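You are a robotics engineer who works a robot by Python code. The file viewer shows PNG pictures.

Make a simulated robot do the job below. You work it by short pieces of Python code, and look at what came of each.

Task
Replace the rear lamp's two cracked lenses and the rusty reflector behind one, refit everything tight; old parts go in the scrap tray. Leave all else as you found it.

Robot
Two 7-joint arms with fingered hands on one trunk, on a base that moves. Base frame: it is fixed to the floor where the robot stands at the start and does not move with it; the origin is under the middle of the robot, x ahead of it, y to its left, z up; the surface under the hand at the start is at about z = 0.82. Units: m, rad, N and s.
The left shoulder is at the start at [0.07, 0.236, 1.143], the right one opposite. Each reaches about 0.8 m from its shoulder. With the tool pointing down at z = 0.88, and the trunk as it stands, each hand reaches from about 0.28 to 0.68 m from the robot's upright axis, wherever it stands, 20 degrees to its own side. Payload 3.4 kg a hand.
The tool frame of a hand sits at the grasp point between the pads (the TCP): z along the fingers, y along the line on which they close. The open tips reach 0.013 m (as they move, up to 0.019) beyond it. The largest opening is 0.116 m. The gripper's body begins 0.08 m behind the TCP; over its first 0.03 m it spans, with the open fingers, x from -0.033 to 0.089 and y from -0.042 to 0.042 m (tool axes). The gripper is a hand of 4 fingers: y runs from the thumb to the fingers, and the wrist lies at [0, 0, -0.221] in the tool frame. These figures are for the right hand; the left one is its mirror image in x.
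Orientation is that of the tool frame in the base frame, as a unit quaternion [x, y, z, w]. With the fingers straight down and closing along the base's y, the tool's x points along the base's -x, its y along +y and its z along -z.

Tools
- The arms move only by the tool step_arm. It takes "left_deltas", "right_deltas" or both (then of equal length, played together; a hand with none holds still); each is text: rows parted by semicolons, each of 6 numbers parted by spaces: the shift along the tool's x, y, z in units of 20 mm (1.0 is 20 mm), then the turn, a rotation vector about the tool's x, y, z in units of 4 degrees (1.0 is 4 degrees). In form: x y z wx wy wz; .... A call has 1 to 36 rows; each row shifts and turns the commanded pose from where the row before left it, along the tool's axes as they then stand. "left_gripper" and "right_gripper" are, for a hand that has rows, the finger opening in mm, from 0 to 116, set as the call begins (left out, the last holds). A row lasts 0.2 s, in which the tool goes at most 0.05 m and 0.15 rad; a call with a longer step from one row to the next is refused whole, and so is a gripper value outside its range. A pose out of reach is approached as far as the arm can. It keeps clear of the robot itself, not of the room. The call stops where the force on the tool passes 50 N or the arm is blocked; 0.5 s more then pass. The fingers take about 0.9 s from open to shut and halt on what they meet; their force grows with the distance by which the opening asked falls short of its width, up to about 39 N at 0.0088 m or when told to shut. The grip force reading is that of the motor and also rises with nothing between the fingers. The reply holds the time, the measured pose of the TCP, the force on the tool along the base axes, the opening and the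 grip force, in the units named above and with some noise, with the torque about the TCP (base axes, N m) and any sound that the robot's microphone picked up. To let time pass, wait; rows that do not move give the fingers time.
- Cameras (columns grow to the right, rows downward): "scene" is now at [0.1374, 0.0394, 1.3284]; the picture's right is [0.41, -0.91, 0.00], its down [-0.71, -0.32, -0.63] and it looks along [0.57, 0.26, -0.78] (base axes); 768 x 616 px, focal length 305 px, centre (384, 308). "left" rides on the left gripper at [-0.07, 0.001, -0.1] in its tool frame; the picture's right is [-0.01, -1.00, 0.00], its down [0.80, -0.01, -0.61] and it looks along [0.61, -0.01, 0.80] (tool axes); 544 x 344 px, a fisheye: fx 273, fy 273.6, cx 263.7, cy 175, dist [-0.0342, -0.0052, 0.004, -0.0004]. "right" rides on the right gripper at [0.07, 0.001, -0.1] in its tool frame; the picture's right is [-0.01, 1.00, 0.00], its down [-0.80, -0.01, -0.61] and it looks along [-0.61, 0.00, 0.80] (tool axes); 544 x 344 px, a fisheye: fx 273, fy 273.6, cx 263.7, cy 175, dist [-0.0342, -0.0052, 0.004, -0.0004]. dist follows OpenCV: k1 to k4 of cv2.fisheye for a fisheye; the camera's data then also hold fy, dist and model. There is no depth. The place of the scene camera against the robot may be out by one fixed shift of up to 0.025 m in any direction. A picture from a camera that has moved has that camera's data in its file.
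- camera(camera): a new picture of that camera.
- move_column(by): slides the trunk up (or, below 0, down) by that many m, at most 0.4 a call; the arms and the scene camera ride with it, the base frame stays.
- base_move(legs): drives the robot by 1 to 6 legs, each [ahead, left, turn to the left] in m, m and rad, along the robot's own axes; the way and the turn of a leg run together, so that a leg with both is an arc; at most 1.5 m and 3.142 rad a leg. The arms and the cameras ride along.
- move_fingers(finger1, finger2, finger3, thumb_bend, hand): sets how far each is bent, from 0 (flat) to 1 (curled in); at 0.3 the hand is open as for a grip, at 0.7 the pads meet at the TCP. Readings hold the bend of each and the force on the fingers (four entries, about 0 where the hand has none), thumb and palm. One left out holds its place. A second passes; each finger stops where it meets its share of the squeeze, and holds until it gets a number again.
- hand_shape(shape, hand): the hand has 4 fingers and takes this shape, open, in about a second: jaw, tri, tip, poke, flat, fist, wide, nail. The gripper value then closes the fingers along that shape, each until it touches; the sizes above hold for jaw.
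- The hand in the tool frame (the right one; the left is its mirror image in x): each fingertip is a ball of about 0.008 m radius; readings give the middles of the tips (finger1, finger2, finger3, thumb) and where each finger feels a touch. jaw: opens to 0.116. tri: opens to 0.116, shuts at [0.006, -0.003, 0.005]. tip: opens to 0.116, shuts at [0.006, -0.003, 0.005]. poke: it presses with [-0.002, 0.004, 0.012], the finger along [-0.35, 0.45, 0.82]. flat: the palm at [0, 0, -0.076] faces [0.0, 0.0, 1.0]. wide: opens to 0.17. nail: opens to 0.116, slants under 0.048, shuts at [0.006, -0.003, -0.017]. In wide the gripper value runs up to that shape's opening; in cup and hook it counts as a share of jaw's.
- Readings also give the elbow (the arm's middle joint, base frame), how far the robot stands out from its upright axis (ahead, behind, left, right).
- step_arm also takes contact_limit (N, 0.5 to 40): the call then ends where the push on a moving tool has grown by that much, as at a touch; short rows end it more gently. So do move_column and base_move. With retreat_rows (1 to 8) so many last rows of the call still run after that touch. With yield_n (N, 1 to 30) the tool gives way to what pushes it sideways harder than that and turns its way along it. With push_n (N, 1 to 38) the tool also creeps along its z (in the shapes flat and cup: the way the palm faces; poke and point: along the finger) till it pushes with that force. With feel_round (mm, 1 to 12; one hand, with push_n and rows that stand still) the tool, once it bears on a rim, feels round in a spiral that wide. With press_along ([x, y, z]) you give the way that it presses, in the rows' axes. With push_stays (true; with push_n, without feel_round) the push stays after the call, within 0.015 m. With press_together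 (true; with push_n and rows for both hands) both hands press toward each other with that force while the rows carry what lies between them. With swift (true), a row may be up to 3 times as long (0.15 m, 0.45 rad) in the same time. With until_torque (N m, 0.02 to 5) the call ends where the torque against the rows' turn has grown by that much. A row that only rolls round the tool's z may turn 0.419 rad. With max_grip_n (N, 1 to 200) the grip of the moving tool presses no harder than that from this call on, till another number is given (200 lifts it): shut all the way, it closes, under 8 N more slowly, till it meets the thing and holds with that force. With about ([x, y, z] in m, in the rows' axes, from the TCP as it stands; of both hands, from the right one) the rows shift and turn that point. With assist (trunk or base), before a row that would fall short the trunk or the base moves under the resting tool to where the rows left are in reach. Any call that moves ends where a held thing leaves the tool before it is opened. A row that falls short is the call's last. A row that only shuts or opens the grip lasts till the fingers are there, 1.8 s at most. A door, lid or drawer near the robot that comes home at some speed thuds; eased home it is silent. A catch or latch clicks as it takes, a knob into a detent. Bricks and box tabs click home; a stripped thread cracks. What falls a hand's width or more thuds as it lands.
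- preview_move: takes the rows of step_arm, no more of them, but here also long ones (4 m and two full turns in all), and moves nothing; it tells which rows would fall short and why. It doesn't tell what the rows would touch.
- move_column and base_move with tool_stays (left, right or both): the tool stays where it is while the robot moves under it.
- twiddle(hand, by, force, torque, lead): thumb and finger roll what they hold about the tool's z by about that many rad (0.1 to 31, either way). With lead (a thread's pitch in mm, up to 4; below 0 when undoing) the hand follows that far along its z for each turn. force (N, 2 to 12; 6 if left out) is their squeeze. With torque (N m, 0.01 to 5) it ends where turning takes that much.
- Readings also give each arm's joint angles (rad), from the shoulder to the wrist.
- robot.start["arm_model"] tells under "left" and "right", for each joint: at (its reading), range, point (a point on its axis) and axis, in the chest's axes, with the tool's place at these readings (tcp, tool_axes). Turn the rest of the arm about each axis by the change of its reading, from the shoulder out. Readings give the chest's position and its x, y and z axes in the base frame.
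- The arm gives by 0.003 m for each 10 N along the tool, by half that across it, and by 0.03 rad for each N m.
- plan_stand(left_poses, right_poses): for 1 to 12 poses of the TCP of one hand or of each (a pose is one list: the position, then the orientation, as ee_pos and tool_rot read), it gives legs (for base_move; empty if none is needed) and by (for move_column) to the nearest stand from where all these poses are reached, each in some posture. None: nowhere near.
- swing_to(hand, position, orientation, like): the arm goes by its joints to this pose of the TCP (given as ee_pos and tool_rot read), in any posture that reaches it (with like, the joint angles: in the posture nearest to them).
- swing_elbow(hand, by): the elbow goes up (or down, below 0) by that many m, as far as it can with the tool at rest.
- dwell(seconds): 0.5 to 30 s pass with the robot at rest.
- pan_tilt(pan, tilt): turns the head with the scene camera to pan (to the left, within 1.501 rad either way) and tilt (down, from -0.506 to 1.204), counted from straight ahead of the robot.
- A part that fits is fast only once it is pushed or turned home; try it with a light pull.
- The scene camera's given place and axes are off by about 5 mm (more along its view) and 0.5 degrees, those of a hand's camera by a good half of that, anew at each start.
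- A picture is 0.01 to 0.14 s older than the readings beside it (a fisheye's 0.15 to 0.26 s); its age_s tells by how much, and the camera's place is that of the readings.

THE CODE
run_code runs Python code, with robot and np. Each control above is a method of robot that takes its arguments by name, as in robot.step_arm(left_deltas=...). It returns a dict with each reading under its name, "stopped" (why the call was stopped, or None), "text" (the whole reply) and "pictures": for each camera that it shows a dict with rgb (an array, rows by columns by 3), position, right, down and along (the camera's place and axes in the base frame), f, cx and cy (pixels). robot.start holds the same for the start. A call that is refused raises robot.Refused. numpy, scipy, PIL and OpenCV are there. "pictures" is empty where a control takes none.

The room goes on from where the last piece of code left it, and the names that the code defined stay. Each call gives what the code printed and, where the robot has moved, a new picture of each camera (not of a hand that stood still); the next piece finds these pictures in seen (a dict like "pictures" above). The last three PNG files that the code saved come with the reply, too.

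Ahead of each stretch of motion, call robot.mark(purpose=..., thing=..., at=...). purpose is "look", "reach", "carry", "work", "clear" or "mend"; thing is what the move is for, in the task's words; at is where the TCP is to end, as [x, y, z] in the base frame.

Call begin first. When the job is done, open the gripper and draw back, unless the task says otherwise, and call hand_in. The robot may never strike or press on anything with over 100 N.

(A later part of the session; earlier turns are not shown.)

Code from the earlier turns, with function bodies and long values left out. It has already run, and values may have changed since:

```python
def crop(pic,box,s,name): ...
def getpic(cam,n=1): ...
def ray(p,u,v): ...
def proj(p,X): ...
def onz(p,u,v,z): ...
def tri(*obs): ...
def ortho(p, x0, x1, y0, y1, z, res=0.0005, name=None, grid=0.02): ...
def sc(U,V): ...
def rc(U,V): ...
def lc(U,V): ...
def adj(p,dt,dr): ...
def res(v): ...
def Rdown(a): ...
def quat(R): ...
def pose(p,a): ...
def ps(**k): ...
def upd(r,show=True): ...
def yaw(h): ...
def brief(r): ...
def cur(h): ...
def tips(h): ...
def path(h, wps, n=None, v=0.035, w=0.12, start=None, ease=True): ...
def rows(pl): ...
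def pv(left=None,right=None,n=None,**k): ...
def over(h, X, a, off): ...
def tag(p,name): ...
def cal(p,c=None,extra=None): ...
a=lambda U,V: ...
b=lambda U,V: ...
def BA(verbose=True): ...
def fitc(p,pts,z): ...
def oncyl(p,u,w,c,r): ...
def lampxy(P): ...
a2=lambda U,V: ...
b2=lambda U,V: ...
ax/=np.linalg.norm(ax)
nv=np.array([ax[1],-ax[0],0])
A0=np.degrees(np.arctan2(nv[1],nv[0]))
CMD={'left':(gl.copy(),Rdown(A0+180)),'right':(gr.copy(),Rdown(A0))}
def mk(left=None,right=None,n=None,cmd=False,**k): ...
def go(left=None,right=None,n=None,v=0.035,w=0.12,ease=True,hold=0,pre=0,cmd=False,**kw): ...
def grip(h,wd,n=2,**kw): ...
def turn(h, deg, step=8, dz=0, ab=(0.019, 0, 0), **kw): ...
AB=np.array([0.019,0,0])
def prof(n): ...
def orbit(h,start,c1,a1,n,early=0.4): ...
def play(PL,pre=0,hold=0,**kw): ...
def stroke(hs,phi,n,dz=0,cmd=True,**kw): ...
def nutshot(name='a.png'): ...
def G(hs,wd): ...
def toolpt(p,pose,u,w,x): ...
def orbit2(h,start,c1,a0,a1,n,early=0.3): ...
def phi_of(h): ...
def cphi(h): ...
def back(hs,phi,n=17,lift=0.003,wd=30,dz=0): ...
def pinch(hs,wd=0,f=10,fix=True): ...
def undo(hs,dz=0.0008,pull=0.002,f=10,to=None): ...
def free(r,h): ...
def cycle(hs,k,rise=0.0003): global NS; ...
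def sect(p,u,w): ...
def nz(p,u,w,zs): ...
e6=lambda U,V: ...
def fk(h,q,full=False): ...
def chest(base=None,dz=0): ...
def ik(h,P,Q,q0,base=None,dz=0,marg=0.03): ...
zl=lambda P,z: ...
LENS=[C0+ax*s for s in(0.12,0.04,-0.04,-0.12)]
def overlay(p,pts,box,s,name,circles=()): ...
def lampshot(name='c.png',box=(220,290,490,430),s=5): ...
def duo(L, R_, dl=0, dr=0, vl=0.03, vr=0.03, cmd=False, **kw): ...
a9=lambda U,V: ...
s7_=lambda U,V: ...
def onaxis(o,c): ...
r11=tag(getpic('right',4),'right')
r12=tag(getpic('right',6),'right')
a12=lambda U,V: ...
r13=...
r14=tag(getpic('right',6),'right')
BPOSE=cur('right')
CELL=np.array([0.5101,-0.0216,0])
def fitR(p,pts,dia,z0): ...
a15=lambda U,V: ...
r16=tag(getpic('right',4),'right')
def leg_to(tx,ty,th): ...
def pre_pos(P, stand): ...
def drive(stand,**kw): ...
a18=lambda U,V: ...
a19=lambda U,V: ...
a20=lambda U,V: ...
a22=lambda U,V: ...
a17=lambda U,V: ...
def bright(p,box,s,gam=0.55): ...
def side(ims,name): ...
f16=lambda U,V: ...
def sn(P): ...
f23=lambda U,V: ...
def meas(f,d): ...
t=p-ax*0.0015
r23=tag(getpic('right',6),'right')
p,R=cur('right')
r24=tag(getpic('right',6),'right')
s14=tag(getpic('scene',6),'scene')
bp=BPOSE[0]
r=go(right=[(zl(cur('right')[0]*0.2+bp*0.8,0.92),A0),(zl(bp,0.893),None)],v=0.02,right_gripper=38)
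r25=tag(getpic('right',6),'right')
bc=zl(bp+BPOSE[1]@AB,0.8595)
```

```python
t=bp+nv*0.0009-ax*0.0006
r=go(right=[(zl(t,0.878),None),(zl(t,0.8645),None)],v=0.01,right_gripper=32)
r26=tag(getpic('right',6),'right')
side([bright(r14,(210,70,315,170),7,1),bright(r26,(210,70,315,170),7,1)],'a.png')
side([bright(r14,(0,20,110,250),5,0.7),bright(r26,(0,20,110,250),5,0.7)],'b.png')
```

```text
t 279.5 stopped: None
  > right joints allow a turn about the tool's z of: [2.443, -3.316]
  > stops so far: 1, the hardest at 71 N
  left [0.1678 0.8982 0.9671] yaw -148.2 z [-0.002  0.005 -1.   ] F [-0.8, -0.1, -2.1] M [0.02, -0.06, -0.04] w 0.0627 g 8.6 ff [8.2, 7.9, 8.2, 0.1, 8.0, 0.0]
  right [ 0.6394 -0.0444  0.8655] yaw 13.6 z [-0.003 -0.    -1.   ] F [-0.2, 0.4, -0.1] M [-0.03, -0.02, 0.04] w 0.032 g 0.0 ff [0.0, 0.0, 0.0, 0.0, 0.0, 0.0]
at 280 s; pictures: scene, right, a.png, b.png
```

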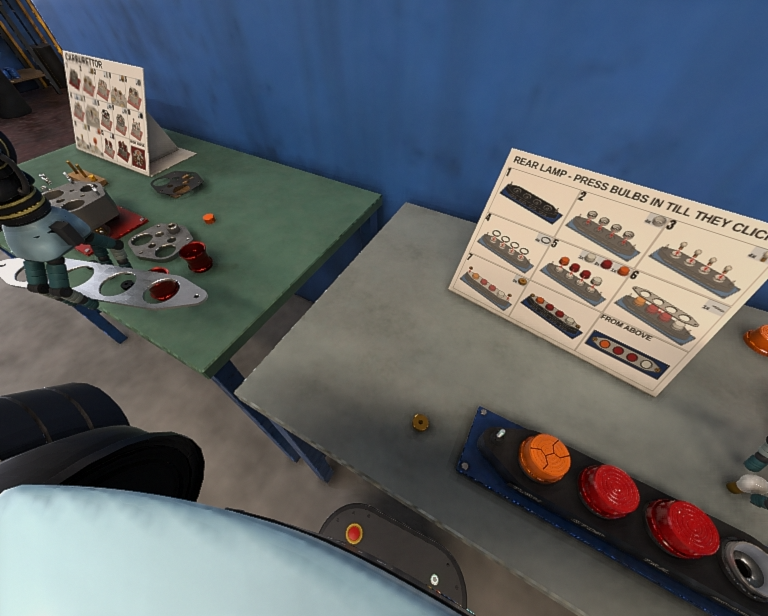

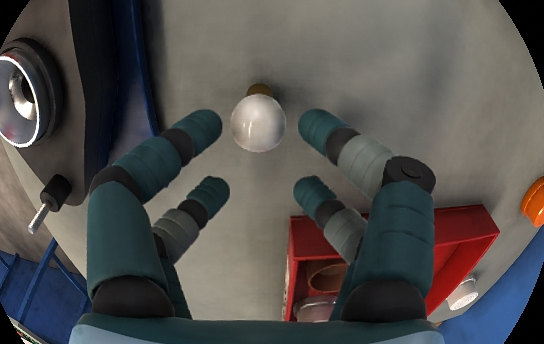

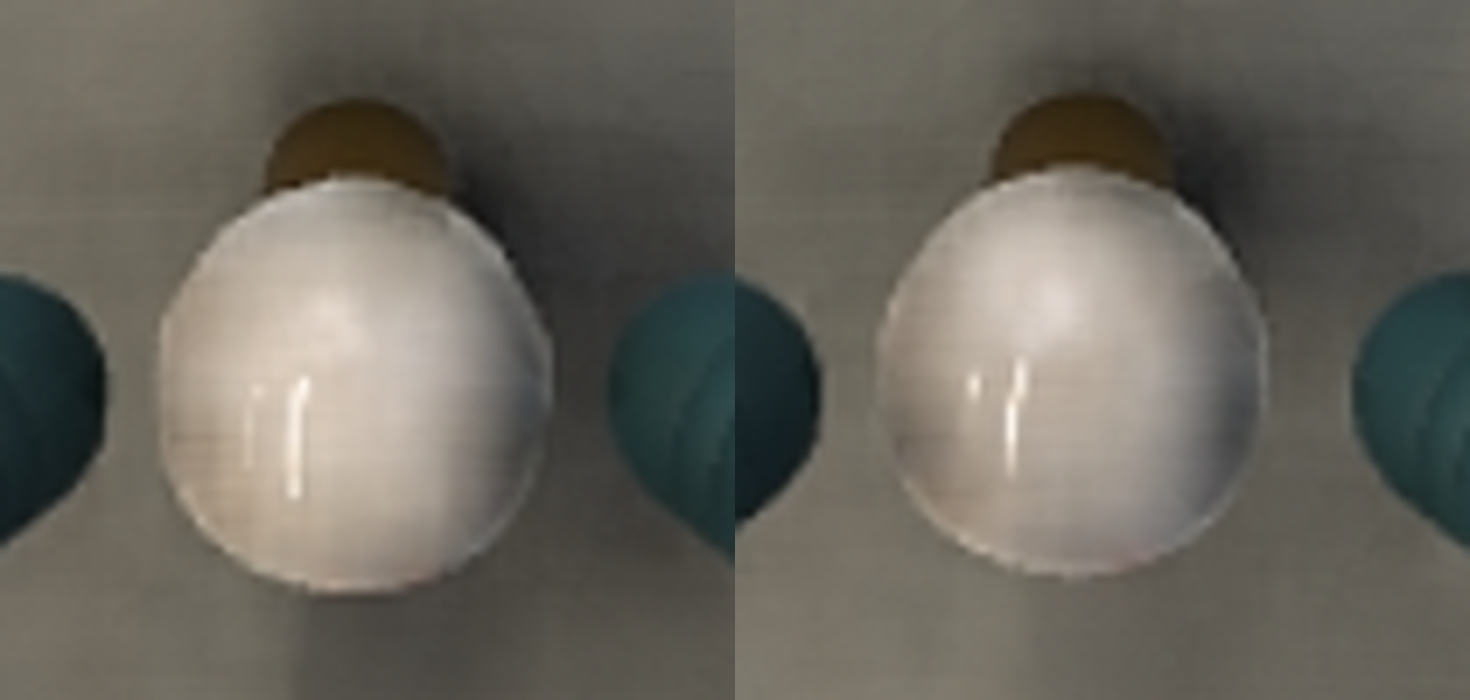

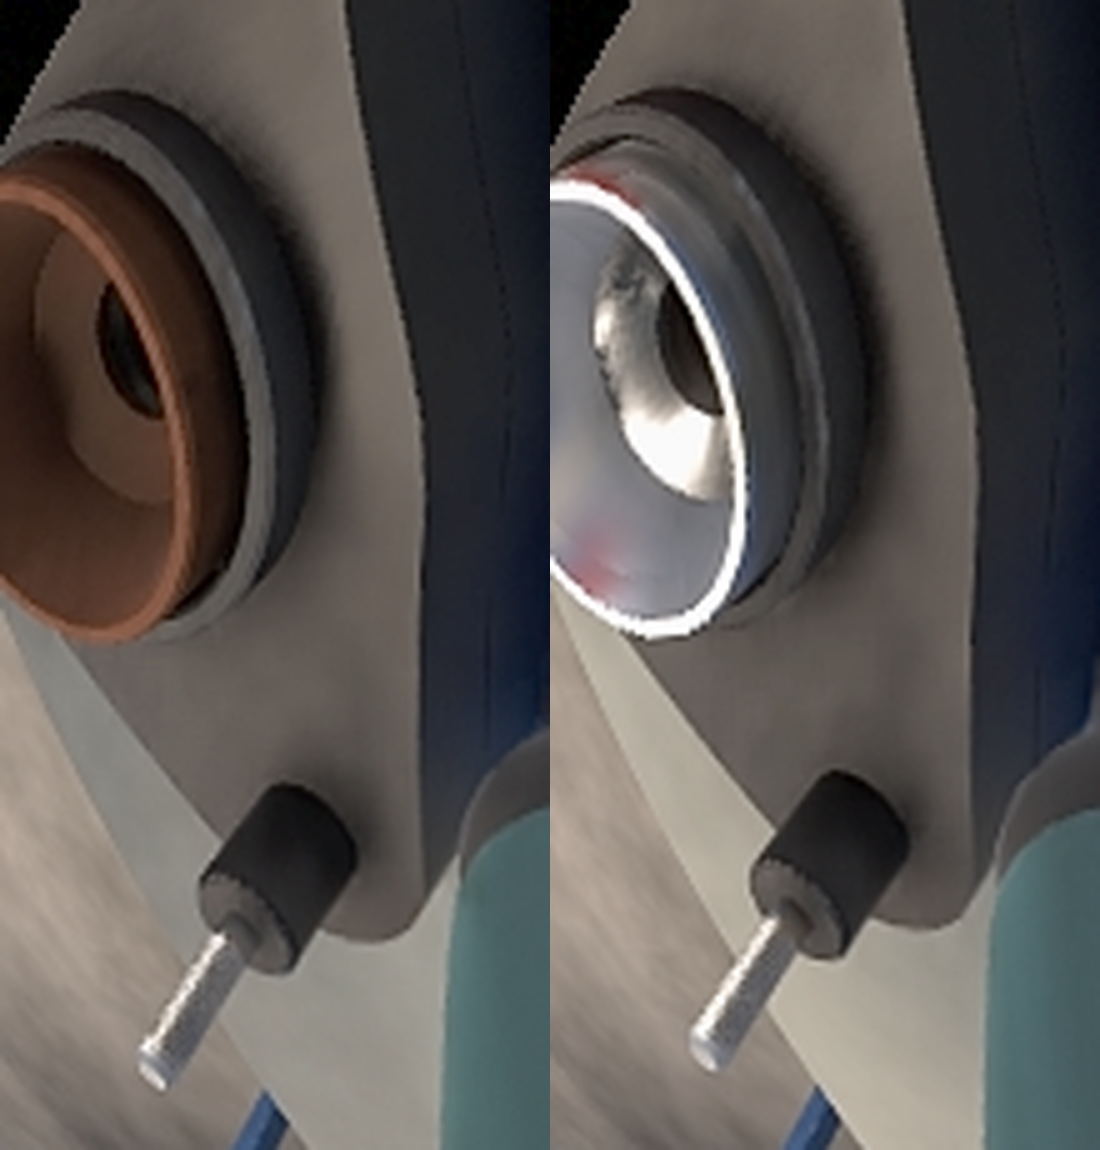

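```python
p,R=cur('right')
r=go(right=[(p-nv*0.0008-[0,0,0.0008],None)],n=1)
r=grip('right',0,n=1,max_grip_n=10)
r27=tag(getpic('right',6),'right');B2=cur('right')
side([bright(r13,(210,70,315,170),7,1),bright(r27,(210,70,315,170),7,1)],'a.png')
```

```text
t 280.2 stopped: None
  > right joints allow a turn about the tool's z of: [2.443, -3.316]
  > stops so far: 1, the hardest at 71 N
  left [0.1677 0.8982 0.967 ] yaw -148.2 z [-0.002  0.005 -1.   ] F [-0.4, -0.1, -2.6] M [0.01, 0.01, 0.02] w 0.0627 g 9.0 ff [8.2, 7.8, 8.1, 0.1, 7.9, 0.0]
  right [ 0.6382 -0.0437  0.8645] yaw 13.6 z [-0.001 -0.002 -1.   ] F [-0.3, 0.1, 0.9] M [-0.01, -0.01, 0.01] w 0.032 g 0.0 ff [0.1, 0.1, 0.0, 0.0, 0.0, 0.0]
t 281.5 stopped: None
  > right joints allow a turn about the tool's z of: [2.443, -3.316]
  > stops so far: 1, the hardest at 71 N
  left [0.1676 0.8983 0.967 ] yaw -148.2 z [-0.002  0.005 -1.   ] F [1.0, 0.2, -2.9] M [-0.01, 0.01, 0.0] w 0.0627 g 9.1 ff [8.2, 7.9, 8.3, 0.0, 7.9, 0.0]
  right [ 0.638  -0.0437  0.8648] yaw 13.6 z [ 0.  0. -1.] F [0.8, 0.2, 0.3] M [-0.01, 0.02, -0.04] w 0.0114 g 6.2 ff [0.9, 0.0, 0.0, 0.0, 1.0, 0.0]
  tips [[0.0185, 0.0188, 0.005], [-0.0193, 0.0078, 0.0052], [-0.0191, -0.0074, 0.0051], [0.0191, -0.0186, 0.0053]] touch [[0.0172, 0.0119, 0.0071], None, None, [0.0185, -0.0119, 0.0063]]
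at 281 s; pictures: scene, right, a.png
```

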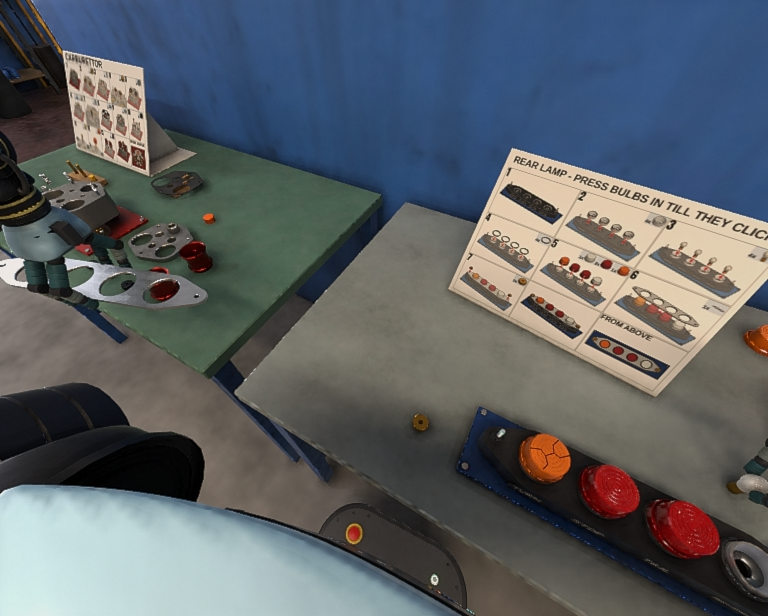

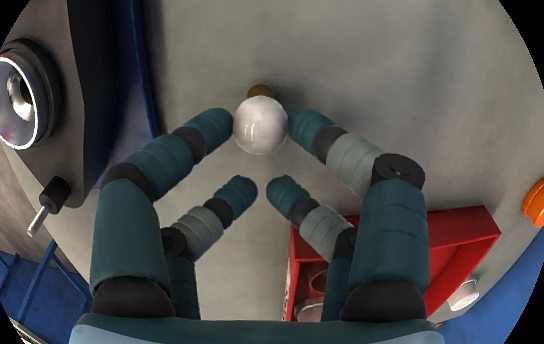

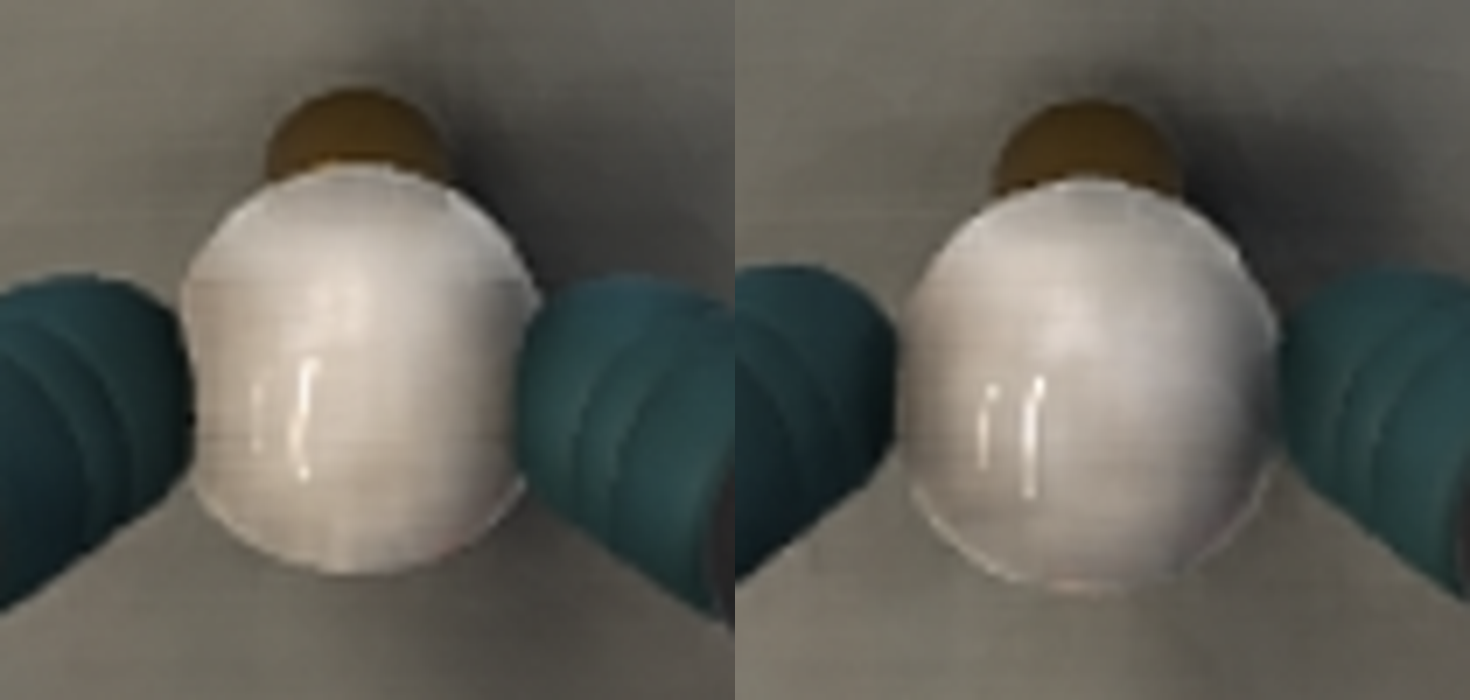

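```python
p,R=cur('right')
hv=over('right',zl(CELL,0.928),A0,[0.0182,0,0])
robot.mark(purpose='carry',thing='bulb',at=zl(hv,0.895).tolist())
r=go(right=[(zl(p,0.90),None),(zl(p*0.85+hv*0.15,0.942),A0),(zl(p*0.1+hv*0.9,0.942),None),(hv,None)],pre=4,v=0.018)
print(r['right_fingertips'],r.get('right_touch'))
r28=tag(getpic('right',6),'right');side([bright(r12,(200,35,325,165),6,0.7),bright(r28,(200,35,325,165),6,0.7)],'a.png')
```

```text
t 285.7 stopped: None
  > right joints allow a turn about the tool's z of: [2.443, -3.491]
  > stops so far: 1, the hardest at 71 N
  left [0.1675 0.8982 0.9671] yaw -148.2 z [-0.002  0.005 -1.   ] F [0.5, -0.4, -2.3] M [0.01, 0.0, -0.01] w 0.0627 g 9.2 ff [8.2, 8.0, 8.2, 0.0, 7.9, 0.0]
  right [ 0.5157 -0.0391  0.9284] yaw 13.6 z [-0.001 -0.002 -1.   ] F [-0.3, 0.2, 0.0] M [-0.03, -0.03, 0.0] w 0.013 g 9.6 ff [9.9, 0.0, 0.0, 0.0, 10.0, 0.0]
[[0.0188, 0.0167, 0.0052], [-0.0197, 0.0058, 0.0032], [-0.0188, -0.005, 0.004], [0.0189, -0.0168, 0.0044]] [[0.0183, 0.0118, 0.0061], None, None, [0.0187, -0.0117, 0.0046]]
at 286 s; pictures: scene, right, a.png
```

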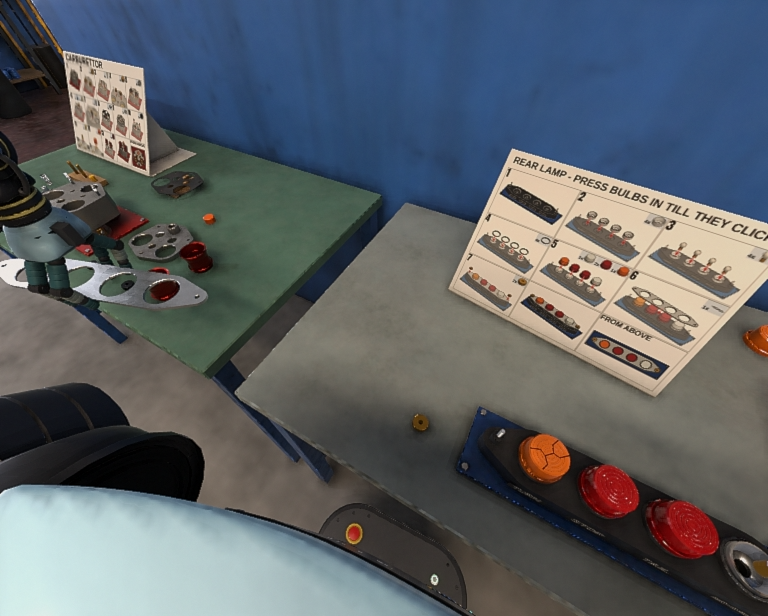

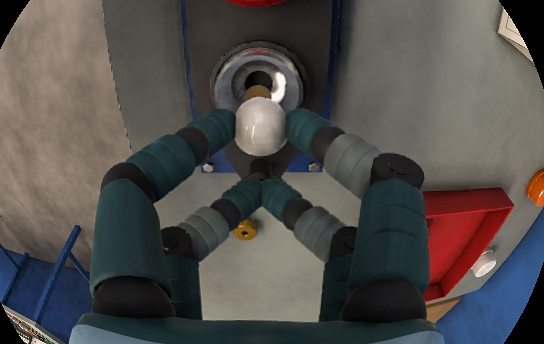

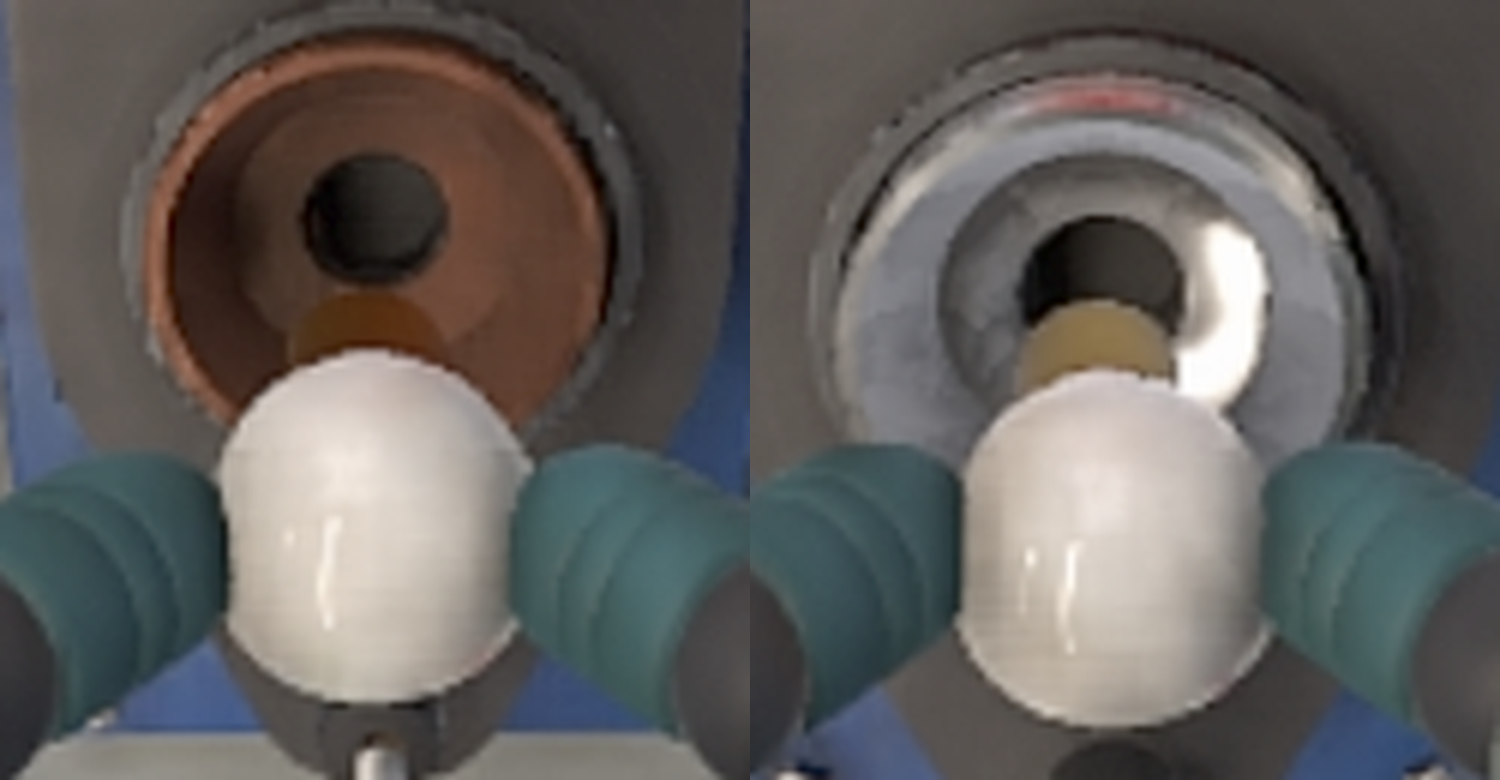

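```python
f=lambda U,V:(r28,200+(U-750)/6,35+V/6)
p,R=cur('right')
h=fitc(r28,[f(1103,213),f(1021,288),f(1186,288),f(1045,235),f(1162,237)],0.862);print('hole',h,sn(h[0]))
bs_=fitc(r28,[f(1097,298),f(1022,372),f(1174,368),f(1044,320),f(1152,320)],p[2]-0.044);print('base',bs_,sn(bs_[0]))
gl_=onz(cal(r28),*f(1115,555)[1:],p[2]-0.006);print('globe',sn(gl_))
f=lambda U,V:(r12,200+U/6,35+V/6)
print('before: hole',sn(fitc(r12,[f(375,152),f(301,218),f(449,218),f(375,285)],0.862)[0]),'base',sn(fitc(r12,[f(368,291),f(290,362),f(446,360),f(312,313),f(424,313)],0.9552-0.0455)[0]),'globe',sn(onz(cal(r12),*f(373,530)[1:],0.9552-0.007)))
d=np.r_[h[0]-bs_[0],0]
r=go(right=[(zl(p+d,0.911),None)],v=0.008)
r29=tag(getpic('right',6),'right');side([bright(r11,(200,50,325,165),6,0.7),bright(r29,(200,50,325,165),6,0.7)],'a.png')
```

```text
hole (array([ 0.5083, -0.0201]), np.float64(0.0169), np.float64(3e-05)) [-0.118  -0.0014]
base (array([ 0.5084, -0.0203]), np.float64(0.0137), np.float64(4e-05)) [-0.1183 -0.0014]
globe [-0.1177  0.0008]
before: hole [-0.1198 -0.0002] base [-0.1208 -0.0004] globe [-0.1191  0.0004]
t 287.2 stopped: None
  > right joints allow a turn about the tool's z of: [2.443, -3.491]
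  > stops so far: 1, the hardest at 71 N
  left [0.1675 0.8982 0.9671] yaw -148.2 z [-0.002  0.005 -1.   ] F [0.1, 0.5, -2.2] M [-0.01, -0.01, 0.01] w 0.0627 g 8.6 ff [8.1, 7.8, 8.3, 0.1, 7.9, 0.0]
  right [ 0.5155 -0.0385  0.9094] yaw 13.6 z [-0.001 -0.002 -1.   ] F [-0.2, -0.7, 0.8] M [-0.01, 0.0, 0.01] w 0.013 g 10.2 ff [9.9, 0.1, 0.1, 0.0, 10.0, 0.1]
at 287 s; pictures: scene, right, a.png
```

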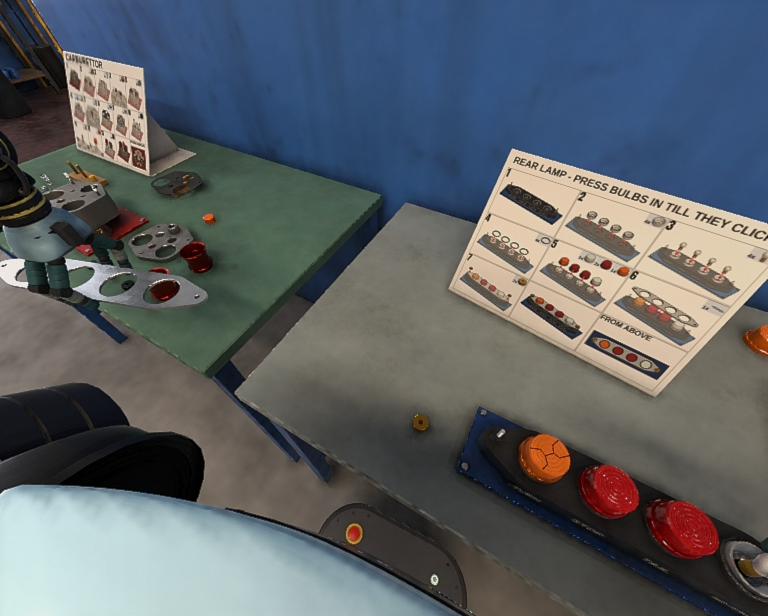

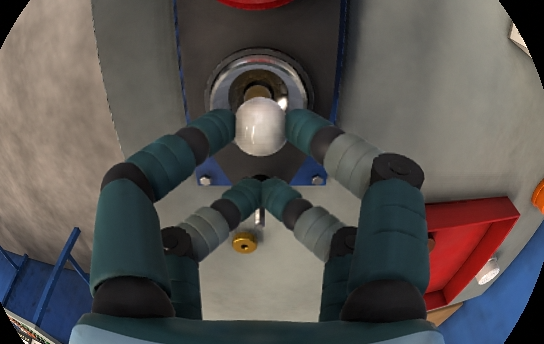

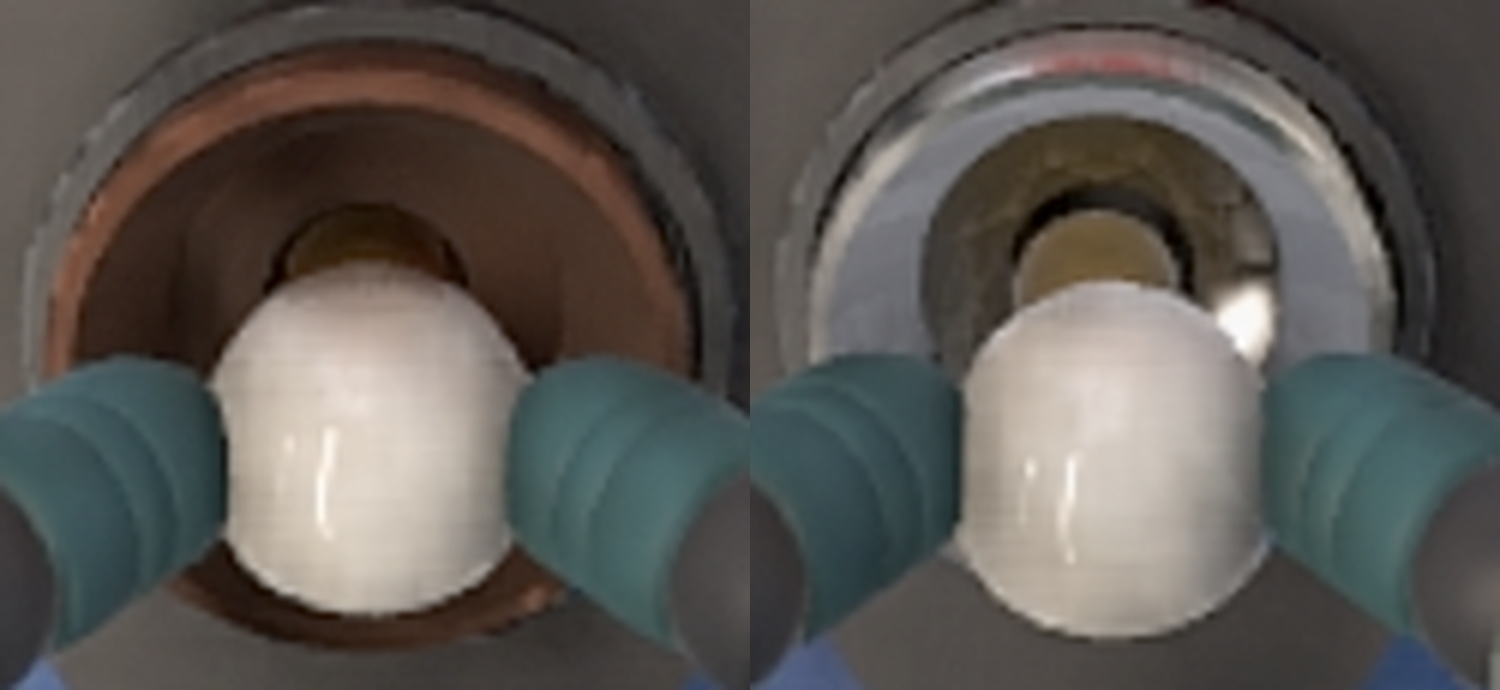

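```python
p,R=cur('right')
robot.mark(purpose='work',thing='bulb',at=zl(p,0.894).tolist())
r=go(right=[(zl(p+nv*0.0004,0.903),None),(zl(p-nv*0.0008,0.897),None)],n=9,ease=False,contact_limit=3,max_grip_n=13)
print(r['right_fingertips'],r.get('right_touch'))
r29=tag(getpic('right',6),'right');side([bright(r11,(200,50,325,165),6,0.7),bright(r29,(200,50,325,165),6,0.7)],'a.png')
```

```text
t 289.6 stopped: None
  > right joints allow a turn about the tool's z of: [2.443, -3.491]
  > stops so far: 1, the hardest at 71 N
  left [0.1676 0.8983 0.967 ] yaw -148.2 z [-0.002  0.005 -1.   ] F [0.0, 0.7, -1.8] M [0.01, 0.01, -0.02] w 0.0627 g 9.0 ff [8.1, 7.8, 8.2, 0.0, 7.9, 0.1]
  right [ 0.5154 -0.0371  0.8971] yaw 13.6 z [ 0.  0. -1.] F [0.7, 0.0, -0.5] M [0.04, -0.04, 0.02] w 0.0126 g 13.1 ff [13.3, 0.0, 0.1, 0.0, 11.7, 0.0]
[[0.0188, 0.0167, 0.0052], [-0.0188, 0.0052, 0.0034], [-0.0192, -0.0039, 0.003], [0.0189, -0.0168, 0.0044]] [[0.0182, 0.0114, 0.006], None, None, [0.0178, -0.0117, 0.005]]
at 290 s; pictures: scene, right, a.png
```

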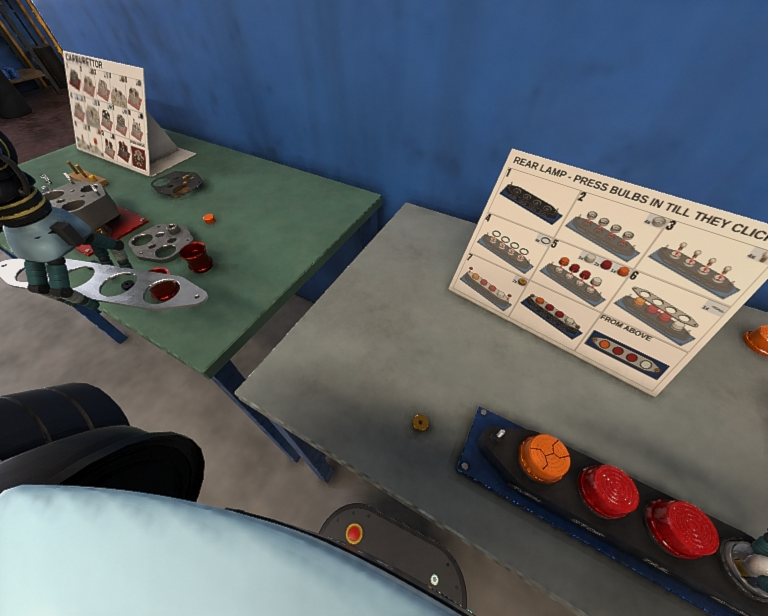

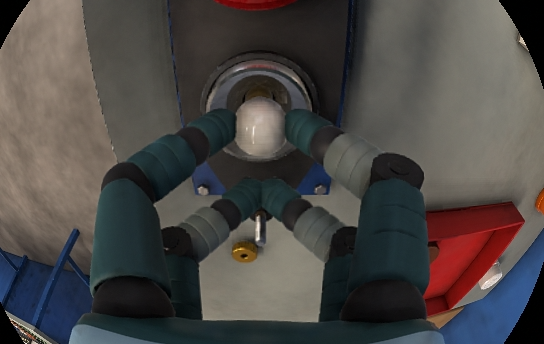

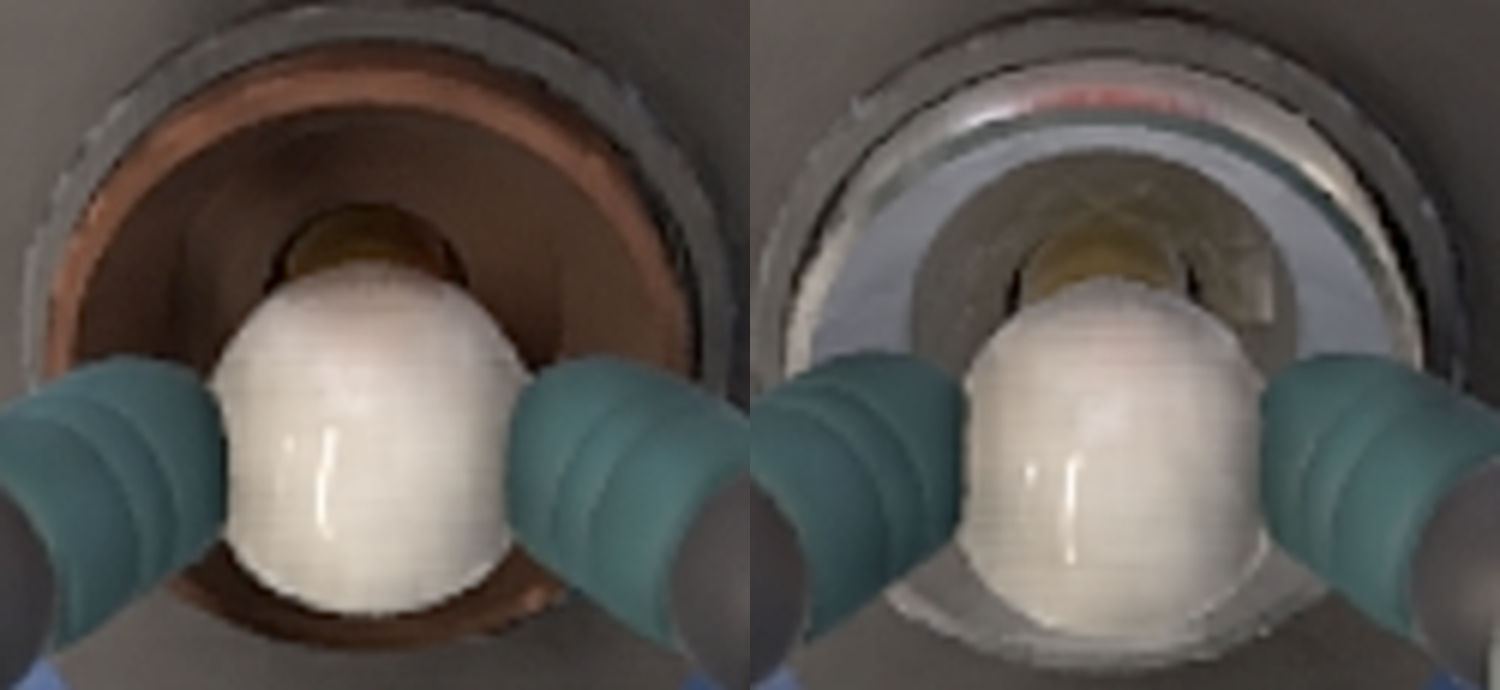

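```python
import inspect
print(cur('right'), CMD)
p=getpic('right',1); 
from PIL import Image
Image.fromarray(p['rgb']).resize((1088,688),Image.LANCZOS).save('r.png')
ps=getpic('scene',1); Image.fromarray(ps['rgb']).save('s.png')
```

```text
(array([ 0.5154, -0.0371,  0.8971]), array([[-0.2359,  0.9718,  0.    ],
       [ 0.9718,  0.2359,  0.    ],
       [ 0.    ,  0.    , -1.    ]])) {'left': (array([0.1688, 0.9004, 0.9653]), array([[ 0.5276, -0.8495, -0.0025],
       [-0.8495, -0.5276,  0.0037],
       [-0.0045,  0.0002, -1.    ]])), 'right': (array([ 0.5147, -0.0387,  0.897 ]), array([[-0.2359,  0.9718, -0.0012],
       [ 0.9718,  0.2359, -0.0016],
       [-0.0012, -0.0016, -1.    ]]))}
at 290 s; pictures: r.png, s.png
```

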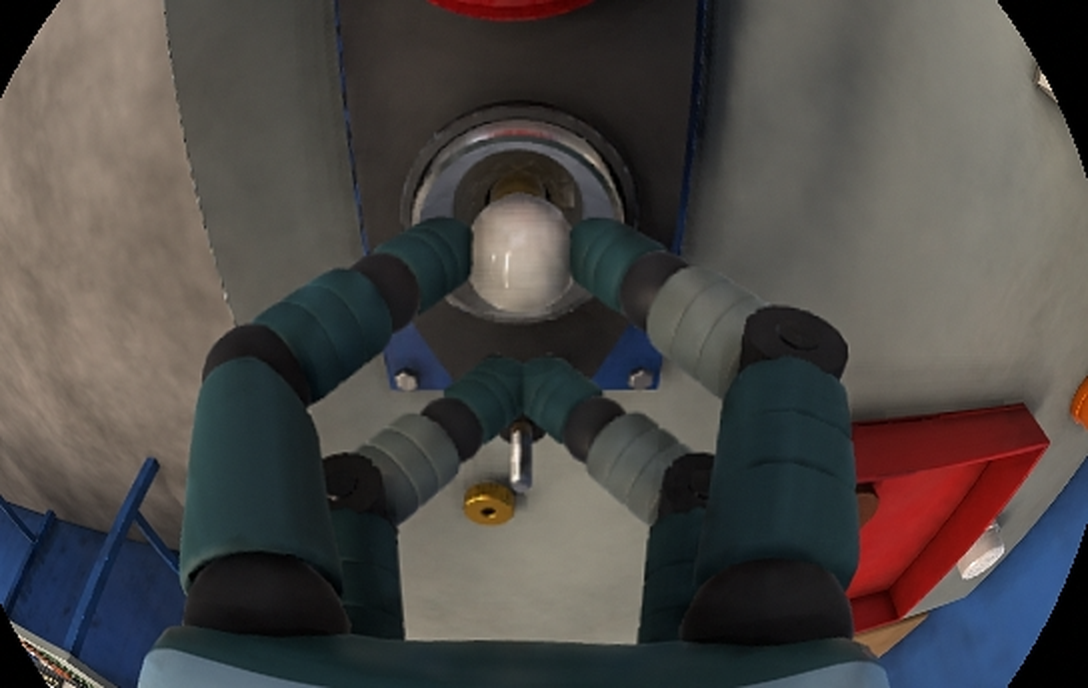

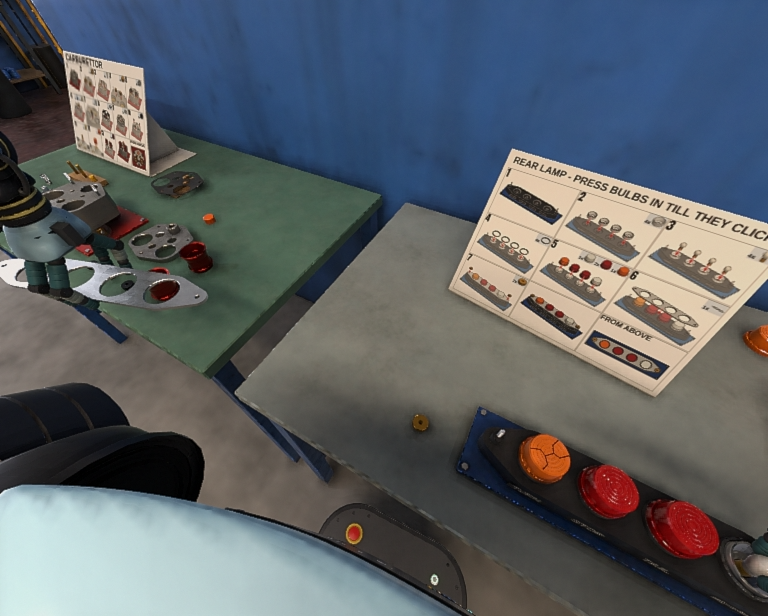

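```python
tg=np.array([0.5136,-0.0390,0.8905])
robot.mark(purpose='work',thing='bulb',at=tg.tolist())
r=go(right=[((0.5138,-0.0388,0.8955),A0),(tg,A0)],n=6,ease=False,hold=2,contact_limit=18)
print(r['right_fingertips'],r['right_touch'])
p=getpic('right',3);crop(p,(180,40,340,190),6,'a.png')
```

```text
t 291.5 stopped: None
  > right joints allow a turn about the tool's z of: [2.443, -3.491]
  > heard: snap
  > stops so far: 1, the hardest at 71 N
  left [0.1685 0.8991 0.9656] yaw -148.2 z [-0.002  0.005 -1.   ] F [0.1, 0.1, -2.7] M [0.01, 0.01, 0.01] w 0.0627 g 9.0 ff [8.2, 7.9, 8.2, 0.0, 7.9, 0.1]
  right [ 0.5146 -0.0396  0.8926] yaw 12.9 z [ 0.004  0.002 -1.   ] F [4.0, 2.8, 5.8] M [0.13, -0.13, -0.06] w 0.0127 g 13.0 ff [17.4, 0.0, 0.1, 0.0, 11.8, 0.0]
[[0.0188, 0.0167, 0.0052], [-0.0188, 0.0052, 0.0034], [-0.0192, -0.0039, 0.003], [0.0189, -0.0168, 0.0044]] [[0.0182, 0.0112, 0.0061], None, None, [0.018, -0.0104, 0.0047]]
at 292 s; pictures: scene, right, a.png
```

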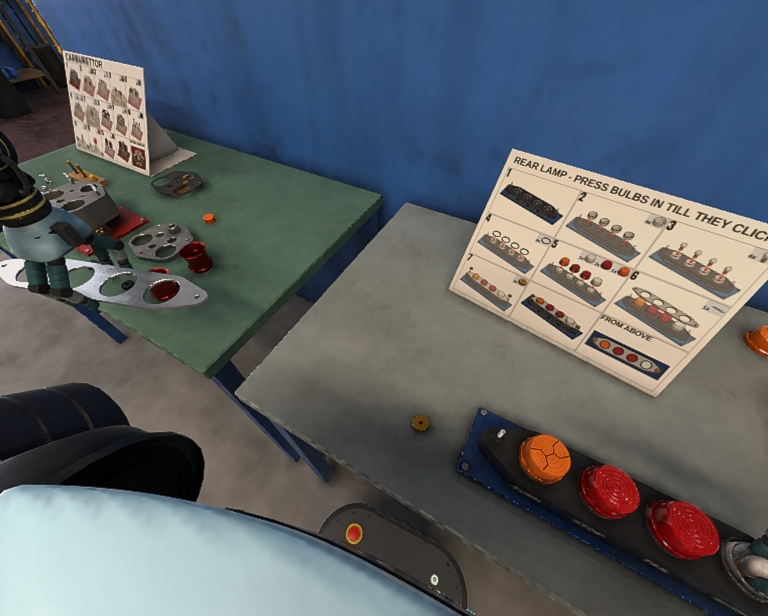

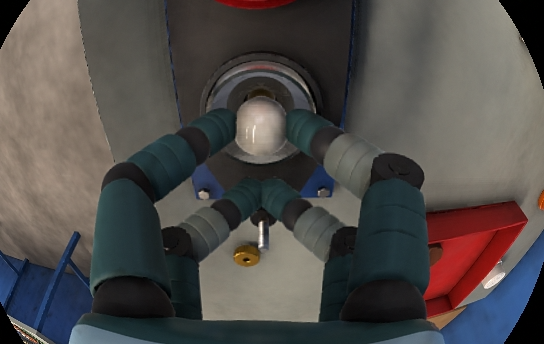

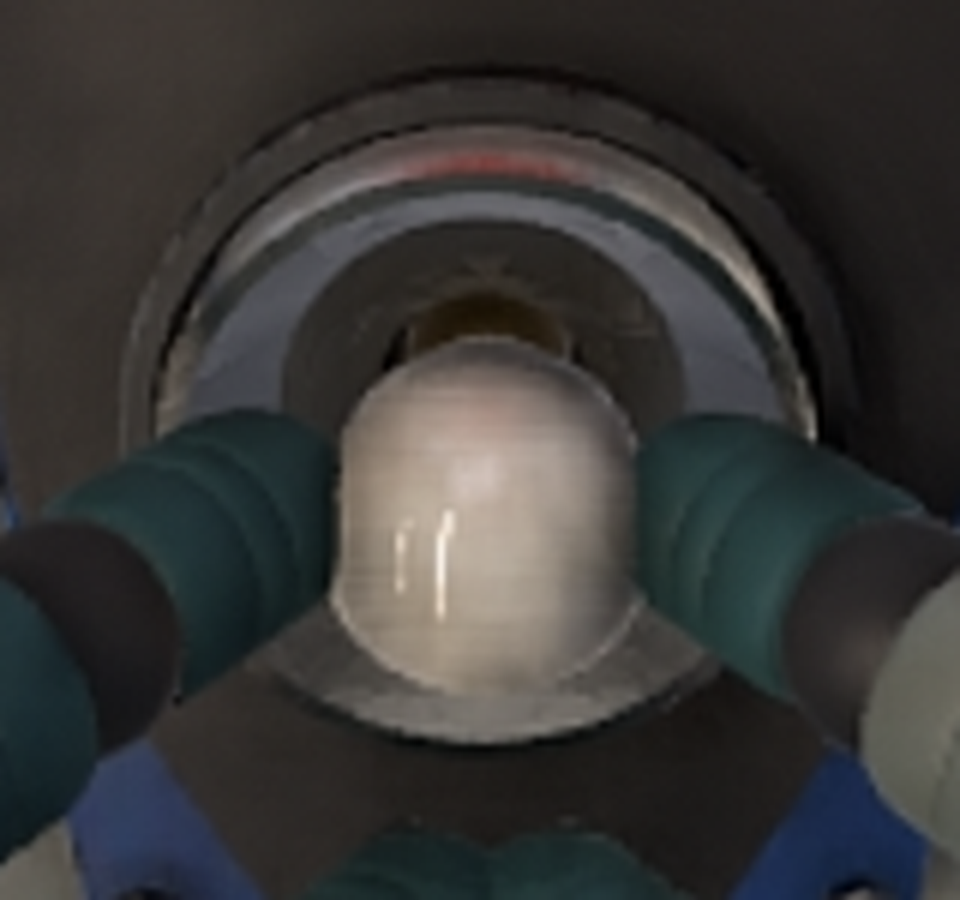

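```python
p0=cur('right')[0]
L0=np.array(LENS[0])[:2]
robot.mark(purpose='clear',thing='bulb',at=[0.515,-0.039,0.935])
r=go(right=[((0.5148,-0.0390,0.8945),A0)],n=2,ease=False,cmd=True,hold=2,right_gripper=32)
r=go(right=[((0.5148,-0.0390,0.935),A0)],v=0.02,cmd=True)
p=tag(getpic('right',3),'right');crop(p,(180,60,340,210),6,'a.png')
pl=getpic('left',1);crop(pl,(0,0,544,344),2,'l.png')
ps=tag(getpic('scene',2),'scene')
for u in [(237,398),(330,465),(440,540),(530,610),(408,203)]: print(u,onz(cal(ps),*u,0.8205))
pv(right=[(zl(L0,0.945),A0),(zl(L0,0.8985),A0)])
```

```text
t 292.8 stopped: None
  > right joints allow a turn about the tool's z of: [2.443, -3.491]
  > stops so far: 1, the hardest at 71 N
  left [0.1674 0.8988 0.9672] yaw -148.2 z [-0.002  0.005 -1.   ] F [0.7, 0.0, -2.6] M [-0.02, -0.03, 0.01] w 0.0627 g 9.1 ff [8.2, 7.9, 8.2, 0.0, 7.9, 0.0]
  right [ 0.5138 -0.0397  0.8948] yaw 13.1 z [ 0.    -0.003 -1.   ] F [-0.6, 0.6, -0.1] M [0.02, 0.01, -0.01] w 0.0327 g 0.1 ff [0.0, 0.1, 0.0, 0.0, 0.0, 0.0]
t 294.2 stopped: None
  > right joints allow a turn about the tool's z of: [2.443, -3.491]
  > stops so far: 1, the hardest at 71 N
  left [0.1674 0.8988 0.9672] yaw -148.2 z [-0.002  0.005 -1.   ] F [-0.5, -0.3, -1.7] M [-0.01, -0.01, -0.02] w 0.0627 g 9.4 ff [8.2, 7.8, 8.2, 0.1, 7.8, 0.0]
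  right [ 0.5148 -0.0401  0.9357] yaw 13.1 z [ 0.002 -0.001 -1.   ] F [-0.6, -0.3, -0.1] M [0.01, -0.02, 0.0] w 0.0322 g 0.0 ff [0.1, 0.0, 0.0, 0.1, 0.1, 0.0]
(237, 398) [0.2148 0.6403 0.8205]
(330, 465) [0.2548 0.4367 0.8205]
(440, 540) [0.2945 0.2563 0.8205]
(530, 610) [0.3132 0.1355 0.8205]
(408, 203) [0.8932 0.8095 0.8205]
every row is in reach
right fingertips at the last pose, as now bent (base frame): [[0.471, 0.236, 0.894], [0.48, 0.199, 0.894], [0.434, 0.188, 0.894], [0.425, 0.224, 0.894]]
at 294 s; pictures: scene, right, a.png, l.png
```

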